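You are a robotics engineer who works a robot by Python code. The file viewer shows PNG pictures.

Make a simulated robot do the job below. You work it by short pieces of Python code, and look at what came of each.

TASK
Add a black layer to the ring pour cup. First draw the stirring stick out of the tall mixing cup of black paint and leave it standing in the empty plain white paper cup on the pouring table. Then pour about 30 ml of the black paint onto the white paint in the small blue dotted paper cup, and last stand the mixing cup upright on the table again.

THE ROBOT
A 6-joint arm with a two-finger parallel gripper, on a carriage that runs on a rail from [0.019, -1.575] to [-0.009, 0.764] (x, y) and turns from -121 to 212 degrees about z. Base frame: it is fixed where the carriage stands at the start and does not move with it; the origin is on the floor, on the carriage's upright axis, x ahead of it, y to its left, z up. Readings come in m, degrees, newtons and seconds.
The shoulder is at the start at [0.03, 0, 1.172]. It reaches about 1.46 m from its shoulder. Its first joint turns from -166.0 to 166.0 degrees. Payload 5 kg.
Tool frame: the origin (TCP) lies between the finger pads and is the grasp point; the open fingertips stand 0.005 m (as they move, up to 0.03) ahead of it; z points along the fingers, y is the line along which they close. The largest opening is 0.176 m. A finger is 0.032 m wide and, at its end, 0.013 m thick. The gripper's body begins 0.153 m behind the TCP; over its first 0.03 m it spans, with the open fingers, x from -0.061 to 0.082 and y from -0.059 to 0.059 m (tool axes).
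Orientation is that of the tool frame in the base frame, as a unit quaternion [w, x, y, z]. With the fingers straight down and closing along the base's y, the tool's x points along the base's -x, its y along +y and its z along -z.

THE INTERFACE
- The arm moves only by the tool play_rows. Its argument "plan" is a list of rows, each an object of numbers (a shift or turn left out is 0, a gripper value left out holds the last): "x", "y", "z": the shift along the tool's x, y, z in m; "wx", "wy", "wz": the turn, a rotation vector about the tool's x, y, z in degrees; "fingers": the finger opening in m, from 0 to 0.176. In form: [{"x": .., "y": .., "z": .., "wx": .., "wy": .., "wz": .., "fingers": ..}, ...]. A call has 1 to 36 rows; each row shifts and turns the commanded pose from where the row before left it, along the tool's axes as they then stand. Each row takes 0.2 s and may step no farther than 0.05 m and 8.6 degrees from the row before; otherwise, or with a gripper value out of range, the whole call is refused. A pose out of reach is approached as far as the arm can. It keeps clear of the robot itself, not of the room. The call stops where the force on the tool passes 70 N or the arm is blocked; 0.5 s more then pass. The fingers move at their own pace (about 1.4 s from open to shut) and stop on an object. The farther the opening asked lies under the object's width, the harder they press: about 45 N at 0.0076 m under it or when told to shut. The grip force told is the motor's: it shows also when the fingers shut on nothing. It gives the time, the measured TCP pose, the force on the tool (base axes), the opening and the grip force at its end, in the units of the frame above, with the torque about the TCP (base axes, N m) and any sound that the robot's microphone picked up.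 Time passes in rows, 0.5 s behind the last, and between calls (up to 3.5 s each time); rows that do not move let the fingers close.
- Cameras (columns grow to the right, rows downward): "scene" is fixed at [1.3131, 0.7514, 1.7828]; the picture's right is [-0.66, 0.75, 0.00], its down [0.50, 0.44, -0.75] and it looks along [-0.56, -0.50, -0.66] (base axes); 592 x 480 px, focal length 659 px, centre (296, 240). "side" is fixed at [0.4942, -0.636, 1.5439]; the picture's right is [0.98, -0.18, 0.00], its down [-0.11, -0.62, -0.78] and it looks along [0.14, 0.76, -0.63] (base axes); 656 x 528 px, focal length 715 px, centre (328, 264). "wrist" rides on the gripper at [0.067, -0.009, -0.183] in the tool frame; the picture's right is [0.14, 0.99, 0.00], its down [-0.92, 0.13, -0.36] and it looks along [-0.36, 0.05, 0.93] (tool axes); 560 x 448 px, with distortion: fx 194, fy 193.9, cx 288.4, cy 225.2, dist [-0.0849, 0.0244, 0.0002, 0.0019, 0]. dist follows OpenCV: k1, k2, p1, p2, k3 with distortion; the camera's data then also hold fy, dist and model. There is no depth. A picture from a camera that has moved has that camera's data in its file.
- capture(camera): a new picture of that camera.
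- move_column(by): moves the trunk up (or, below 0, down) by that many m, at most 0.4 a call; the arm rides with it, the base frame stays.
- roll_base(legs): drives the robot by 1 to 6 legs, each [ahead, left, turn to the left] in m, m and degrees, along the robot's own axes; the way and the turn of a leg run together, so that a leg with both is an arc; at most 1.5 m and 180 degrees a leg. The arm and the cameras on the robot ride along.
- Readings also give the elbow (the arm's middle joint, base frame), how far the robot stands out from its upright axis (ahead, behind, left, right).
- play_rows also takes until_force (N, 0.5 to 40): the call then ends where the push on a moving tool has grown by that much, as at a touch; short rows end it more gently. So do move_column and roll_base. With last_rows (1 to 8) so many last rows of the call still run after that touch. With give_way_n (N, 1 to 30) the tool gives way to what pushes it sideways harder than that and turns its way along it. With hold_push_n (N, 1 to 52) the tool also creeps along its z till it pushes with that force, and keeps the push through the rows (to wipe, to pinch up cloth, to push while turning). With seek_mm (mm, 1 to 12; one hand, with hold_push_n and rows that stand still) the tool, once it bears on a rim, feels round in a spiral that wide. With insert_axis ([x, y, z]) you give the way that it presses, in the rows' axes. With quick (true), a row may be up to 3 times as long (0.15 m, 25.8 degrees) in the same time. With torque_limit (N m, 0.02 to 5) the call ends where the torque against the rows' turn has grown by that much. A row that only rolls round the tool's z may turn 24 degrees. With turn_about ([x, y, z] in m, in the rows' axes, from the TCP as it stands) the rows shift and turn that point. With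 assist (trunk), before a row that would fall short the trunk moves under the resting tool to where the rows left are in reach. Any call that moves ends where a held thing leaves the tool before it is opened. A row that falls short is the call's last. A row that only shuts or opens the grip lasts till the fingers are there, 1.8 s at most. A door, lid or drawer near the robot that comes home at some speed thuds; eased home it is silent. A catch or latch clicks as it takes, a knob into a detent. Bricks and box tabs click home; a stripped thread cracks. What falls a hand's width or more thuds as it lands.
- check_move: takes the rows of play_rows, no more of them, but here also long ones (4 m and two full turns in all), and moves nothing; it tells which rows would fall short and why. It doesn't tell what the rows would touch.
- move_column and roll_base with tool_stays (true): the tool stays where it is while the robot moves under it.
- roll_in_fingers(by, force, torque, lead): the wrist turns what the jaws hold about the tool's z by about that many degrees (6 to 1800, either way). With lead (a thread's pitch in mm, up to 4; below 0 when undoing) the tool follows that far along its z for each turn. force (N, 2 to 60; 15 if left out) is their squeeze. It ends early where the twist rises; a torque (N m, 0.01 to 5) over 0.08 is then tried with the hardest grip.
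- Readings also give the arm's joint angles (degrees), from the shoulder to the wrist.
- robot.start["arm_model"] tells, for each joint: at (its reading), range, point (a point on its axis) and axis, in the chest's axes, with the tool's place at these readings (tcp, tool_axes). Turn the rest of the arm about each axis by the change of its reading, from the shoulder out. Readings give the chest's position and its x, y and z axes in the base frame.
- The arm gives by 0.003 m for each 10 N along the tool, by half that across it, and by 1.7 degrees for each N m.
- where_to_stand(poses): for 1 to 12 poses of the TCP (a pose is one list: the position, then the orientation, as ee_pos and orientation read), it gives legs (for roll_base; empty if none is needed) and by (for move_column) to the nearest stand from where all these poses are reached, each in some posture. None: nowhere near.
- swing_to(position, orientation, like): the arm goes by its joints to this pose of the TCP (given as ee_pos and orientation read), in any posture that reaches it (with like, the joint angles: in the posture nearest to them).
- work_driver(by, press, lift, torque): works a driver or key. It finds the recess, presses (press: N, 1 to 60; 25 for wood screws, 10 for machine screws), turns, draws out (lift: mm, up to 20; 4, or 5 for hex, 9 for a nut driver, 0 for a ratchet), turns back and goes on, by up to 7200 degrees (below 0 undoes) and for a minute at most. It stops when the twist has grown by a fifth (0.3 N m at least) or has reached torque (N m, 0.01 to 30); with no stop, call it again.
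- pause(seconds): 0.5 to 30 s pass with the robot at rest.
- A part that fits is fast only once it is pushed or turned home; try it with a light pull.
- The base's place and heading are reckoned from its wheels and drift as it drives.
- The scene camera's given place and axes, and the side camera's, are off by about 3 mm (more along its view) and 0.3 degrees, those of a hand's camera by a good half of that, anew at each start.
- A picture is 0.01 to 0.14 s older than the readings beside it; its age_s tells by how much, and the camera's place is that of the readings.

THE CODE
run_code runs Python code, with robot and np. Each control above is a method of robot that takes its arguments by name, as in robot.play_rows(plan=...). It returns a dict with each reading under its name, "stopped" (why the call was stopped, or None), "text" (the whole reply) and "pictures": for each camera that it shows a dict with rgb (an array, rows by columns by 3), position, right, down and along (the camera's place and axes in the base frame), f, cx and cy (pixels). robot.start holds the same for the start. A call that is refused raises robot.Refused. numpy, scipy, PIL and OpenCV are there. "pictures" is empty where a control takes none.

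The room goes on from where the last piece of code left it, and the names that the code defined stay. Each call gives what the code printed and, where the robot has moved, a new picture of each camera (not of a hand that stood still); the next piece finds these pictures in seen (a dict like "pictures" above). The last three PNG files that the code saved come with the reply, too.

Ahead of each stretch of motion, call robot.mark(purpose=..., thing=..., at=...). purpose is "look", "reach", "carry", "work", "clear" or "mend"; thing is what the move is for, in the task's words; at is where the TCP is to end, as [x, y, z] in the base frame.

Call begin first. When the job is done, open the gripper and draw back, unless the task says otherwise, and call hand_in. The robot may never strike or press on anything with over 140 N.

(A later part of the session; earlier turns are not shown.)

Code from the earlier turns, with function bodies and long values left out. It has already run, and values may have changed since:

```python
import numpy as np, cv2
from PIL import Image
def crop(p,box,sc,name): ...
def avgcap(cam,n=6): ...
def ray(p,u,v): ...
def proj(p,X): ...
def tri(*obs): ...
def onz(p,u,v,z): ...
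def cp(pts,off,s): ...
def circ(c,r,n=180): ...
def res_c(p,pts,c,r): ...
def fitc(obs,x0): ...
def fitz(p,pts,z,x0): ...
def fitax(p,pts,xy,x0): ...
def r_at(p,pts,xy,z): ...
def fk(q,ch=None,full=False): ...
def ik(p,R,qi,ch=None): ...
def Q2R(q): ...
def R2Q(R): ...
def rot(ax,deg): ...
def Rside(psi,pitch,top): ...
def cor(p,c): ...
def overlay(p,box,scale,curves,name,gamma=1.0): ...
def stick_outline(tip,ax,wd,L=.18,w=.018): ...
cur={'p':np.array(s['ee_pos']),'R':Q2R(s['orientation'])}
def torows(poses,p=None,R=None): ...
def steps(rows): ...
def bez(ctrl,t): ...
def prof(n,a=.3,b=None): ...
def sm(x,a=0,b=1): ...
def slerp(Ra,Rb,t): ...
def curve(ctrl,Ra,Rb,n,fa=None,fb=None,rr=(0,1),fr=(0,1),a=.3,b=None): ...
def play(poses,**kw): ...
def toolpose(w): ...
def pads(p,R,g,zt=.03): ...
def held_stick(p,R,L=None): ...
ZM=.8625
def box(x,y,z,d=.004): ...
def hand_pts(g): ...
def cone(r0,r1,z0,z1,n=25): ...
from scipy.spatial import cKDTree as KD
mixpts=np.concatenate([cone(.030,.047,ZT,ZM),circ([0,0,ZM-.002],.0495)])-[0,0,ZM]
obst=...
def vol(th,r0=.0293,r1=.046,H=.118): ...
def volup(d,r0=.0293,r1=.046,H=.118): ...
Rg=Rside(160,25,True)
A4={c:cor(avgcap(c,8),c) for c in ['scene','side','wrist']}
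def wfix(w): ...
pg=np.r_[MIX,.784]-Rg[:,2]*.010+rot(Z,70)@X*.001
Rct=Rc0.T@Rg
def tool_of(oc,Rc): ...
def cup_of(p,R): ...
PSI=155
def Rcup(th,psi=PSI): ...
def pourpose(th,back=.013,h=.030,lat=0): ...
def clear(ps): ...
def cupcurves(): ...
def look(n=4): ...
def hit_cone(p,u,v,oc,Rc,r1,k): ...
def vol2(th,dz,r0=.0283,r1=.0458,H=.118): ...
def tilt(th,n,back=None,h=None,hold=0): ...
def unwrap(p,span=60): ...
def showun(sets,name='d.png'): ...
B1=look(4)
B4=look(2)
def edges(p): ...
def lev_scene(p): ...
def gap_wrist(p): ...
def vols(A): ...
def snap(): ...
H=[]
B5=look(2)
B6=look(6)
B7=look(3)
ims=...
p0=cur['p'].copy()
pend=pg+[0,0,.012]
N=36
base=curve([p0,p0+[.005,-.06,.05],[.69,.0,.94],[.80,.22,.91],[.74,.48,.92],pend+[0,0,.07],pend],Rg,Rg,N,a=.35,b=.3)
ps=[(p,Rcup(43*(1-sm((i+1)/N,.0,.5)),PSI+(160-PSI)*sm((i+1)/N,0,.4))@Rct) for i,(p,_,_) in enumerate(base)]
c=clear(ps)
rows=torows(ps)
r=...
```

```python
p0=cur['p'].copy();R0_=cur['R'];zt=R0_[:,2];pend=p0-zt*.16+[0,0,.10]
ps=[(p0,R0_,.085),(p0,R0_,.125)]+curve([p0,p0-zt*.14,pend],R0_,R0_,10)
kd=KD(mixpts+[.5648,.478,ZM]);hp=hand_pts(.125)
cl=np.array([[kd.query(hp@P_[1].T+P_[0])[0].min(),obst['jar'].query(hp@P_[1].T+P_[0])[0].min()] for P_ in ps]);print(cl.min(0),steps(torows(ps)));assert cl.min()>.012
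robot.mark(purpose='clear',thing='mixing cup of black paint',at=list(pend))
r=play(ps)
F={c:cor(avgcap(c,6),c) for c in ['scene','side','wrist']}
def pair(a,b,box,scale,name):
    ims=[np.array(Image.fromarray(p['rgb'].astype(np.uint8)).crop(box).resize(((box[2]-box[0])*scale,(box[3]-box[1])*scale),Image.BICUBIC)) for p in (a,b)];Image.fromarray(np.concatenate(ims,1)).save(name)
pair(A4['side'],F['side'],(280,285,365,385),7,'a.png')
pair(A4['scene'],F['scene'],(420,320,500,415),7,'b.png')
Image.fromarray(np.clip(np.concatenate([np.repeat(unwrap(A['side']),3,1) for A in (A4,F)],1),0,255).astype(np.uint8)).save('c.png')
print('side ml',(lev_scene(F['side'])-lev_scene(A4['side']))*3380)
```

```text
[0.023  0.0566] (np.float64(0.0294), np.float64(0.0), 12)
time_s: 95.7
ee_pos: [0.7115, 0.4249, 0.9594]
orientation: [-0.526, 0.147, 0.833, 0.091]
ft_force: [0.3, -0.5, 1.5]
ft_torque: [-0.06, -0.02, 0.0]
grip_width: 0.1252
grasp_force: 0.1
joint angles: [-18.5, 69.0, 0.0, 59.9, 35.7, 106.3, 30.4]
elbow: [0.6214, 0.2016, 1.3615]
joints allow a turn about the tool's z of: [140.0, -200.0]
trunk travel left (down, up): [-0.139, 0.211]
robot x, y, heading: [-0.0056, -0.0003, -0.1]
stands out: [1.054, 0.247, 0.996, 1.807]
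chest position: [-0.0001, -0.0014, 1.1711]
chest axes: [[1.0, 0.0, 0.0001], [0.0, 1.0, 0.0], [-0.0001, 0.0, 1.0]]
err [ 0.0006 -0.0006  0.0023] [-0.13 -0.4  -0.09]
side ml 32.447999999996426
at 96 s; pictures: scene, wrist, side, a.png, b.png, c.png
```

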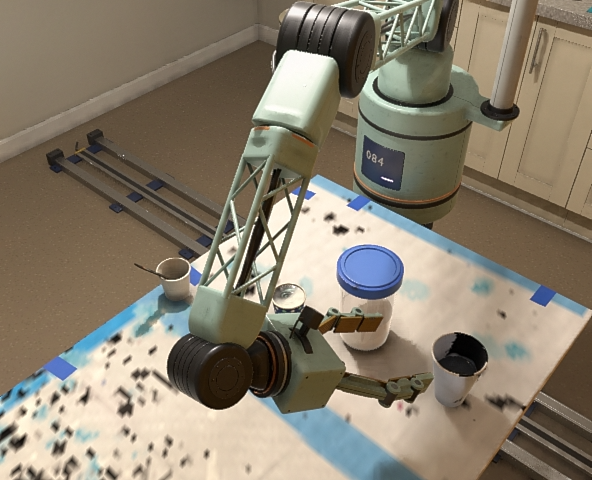

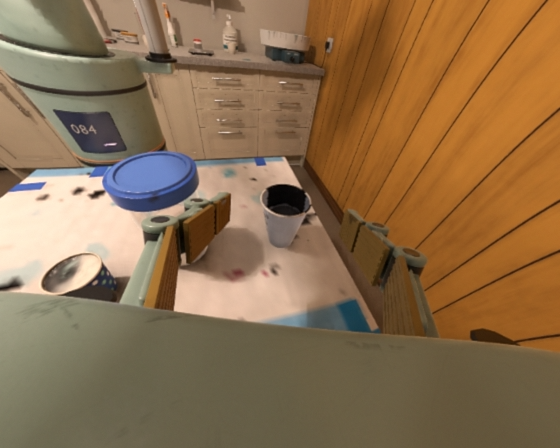

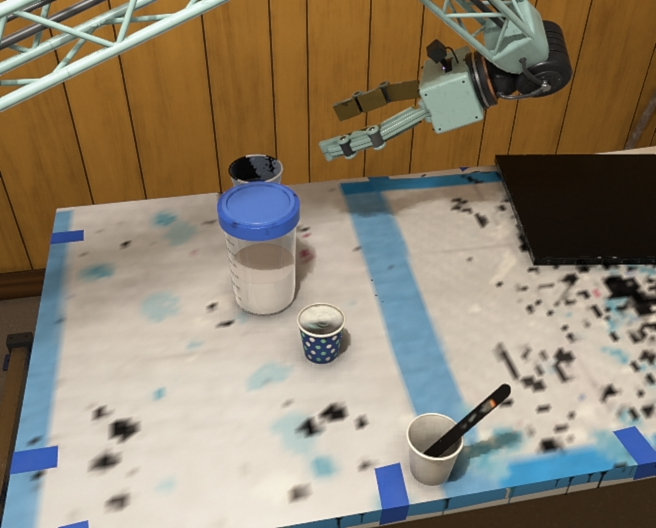

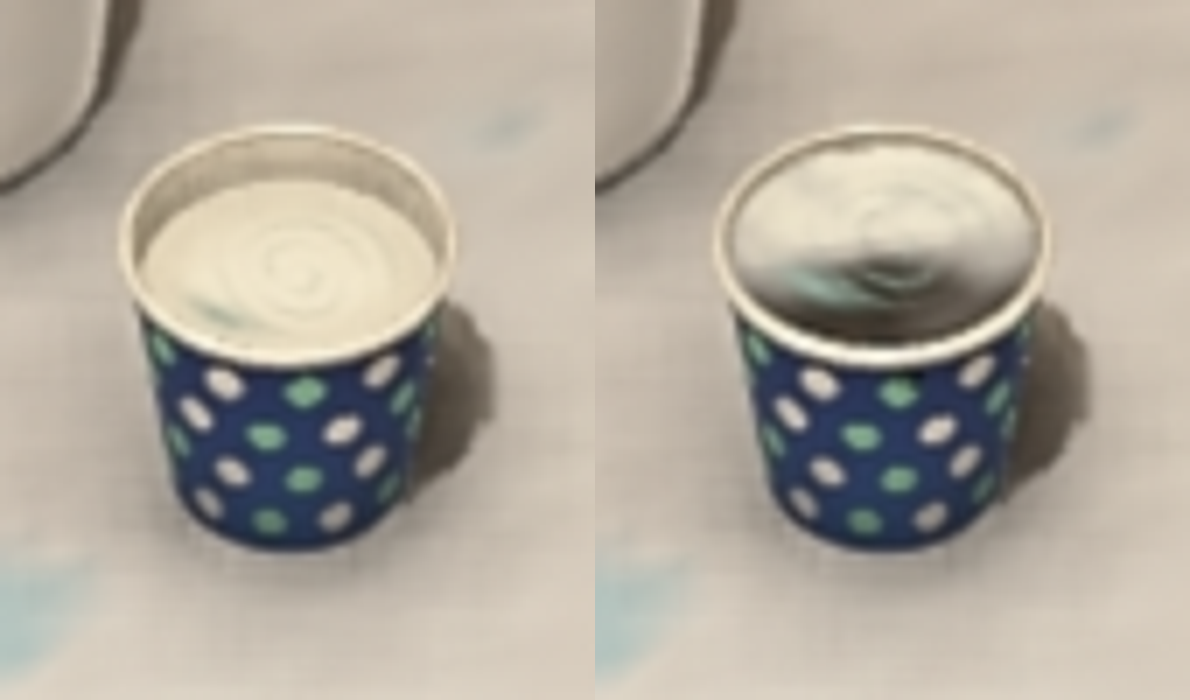

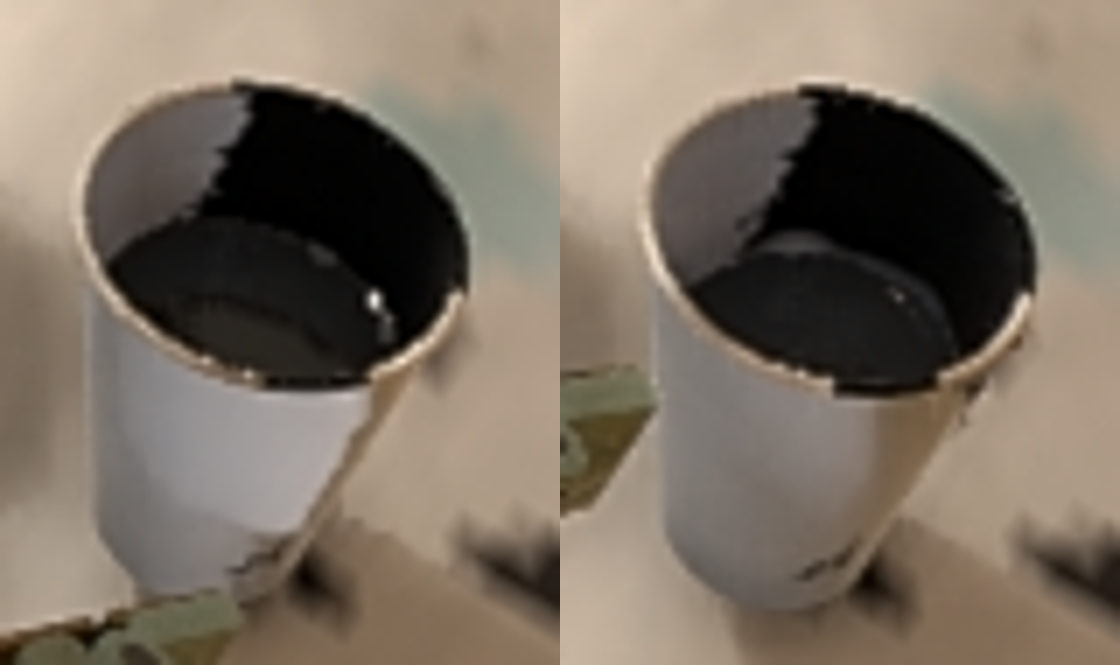

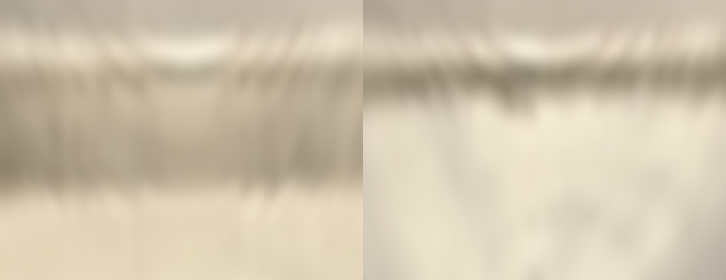

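Request:
hand_in()

```text
Handed in.
```

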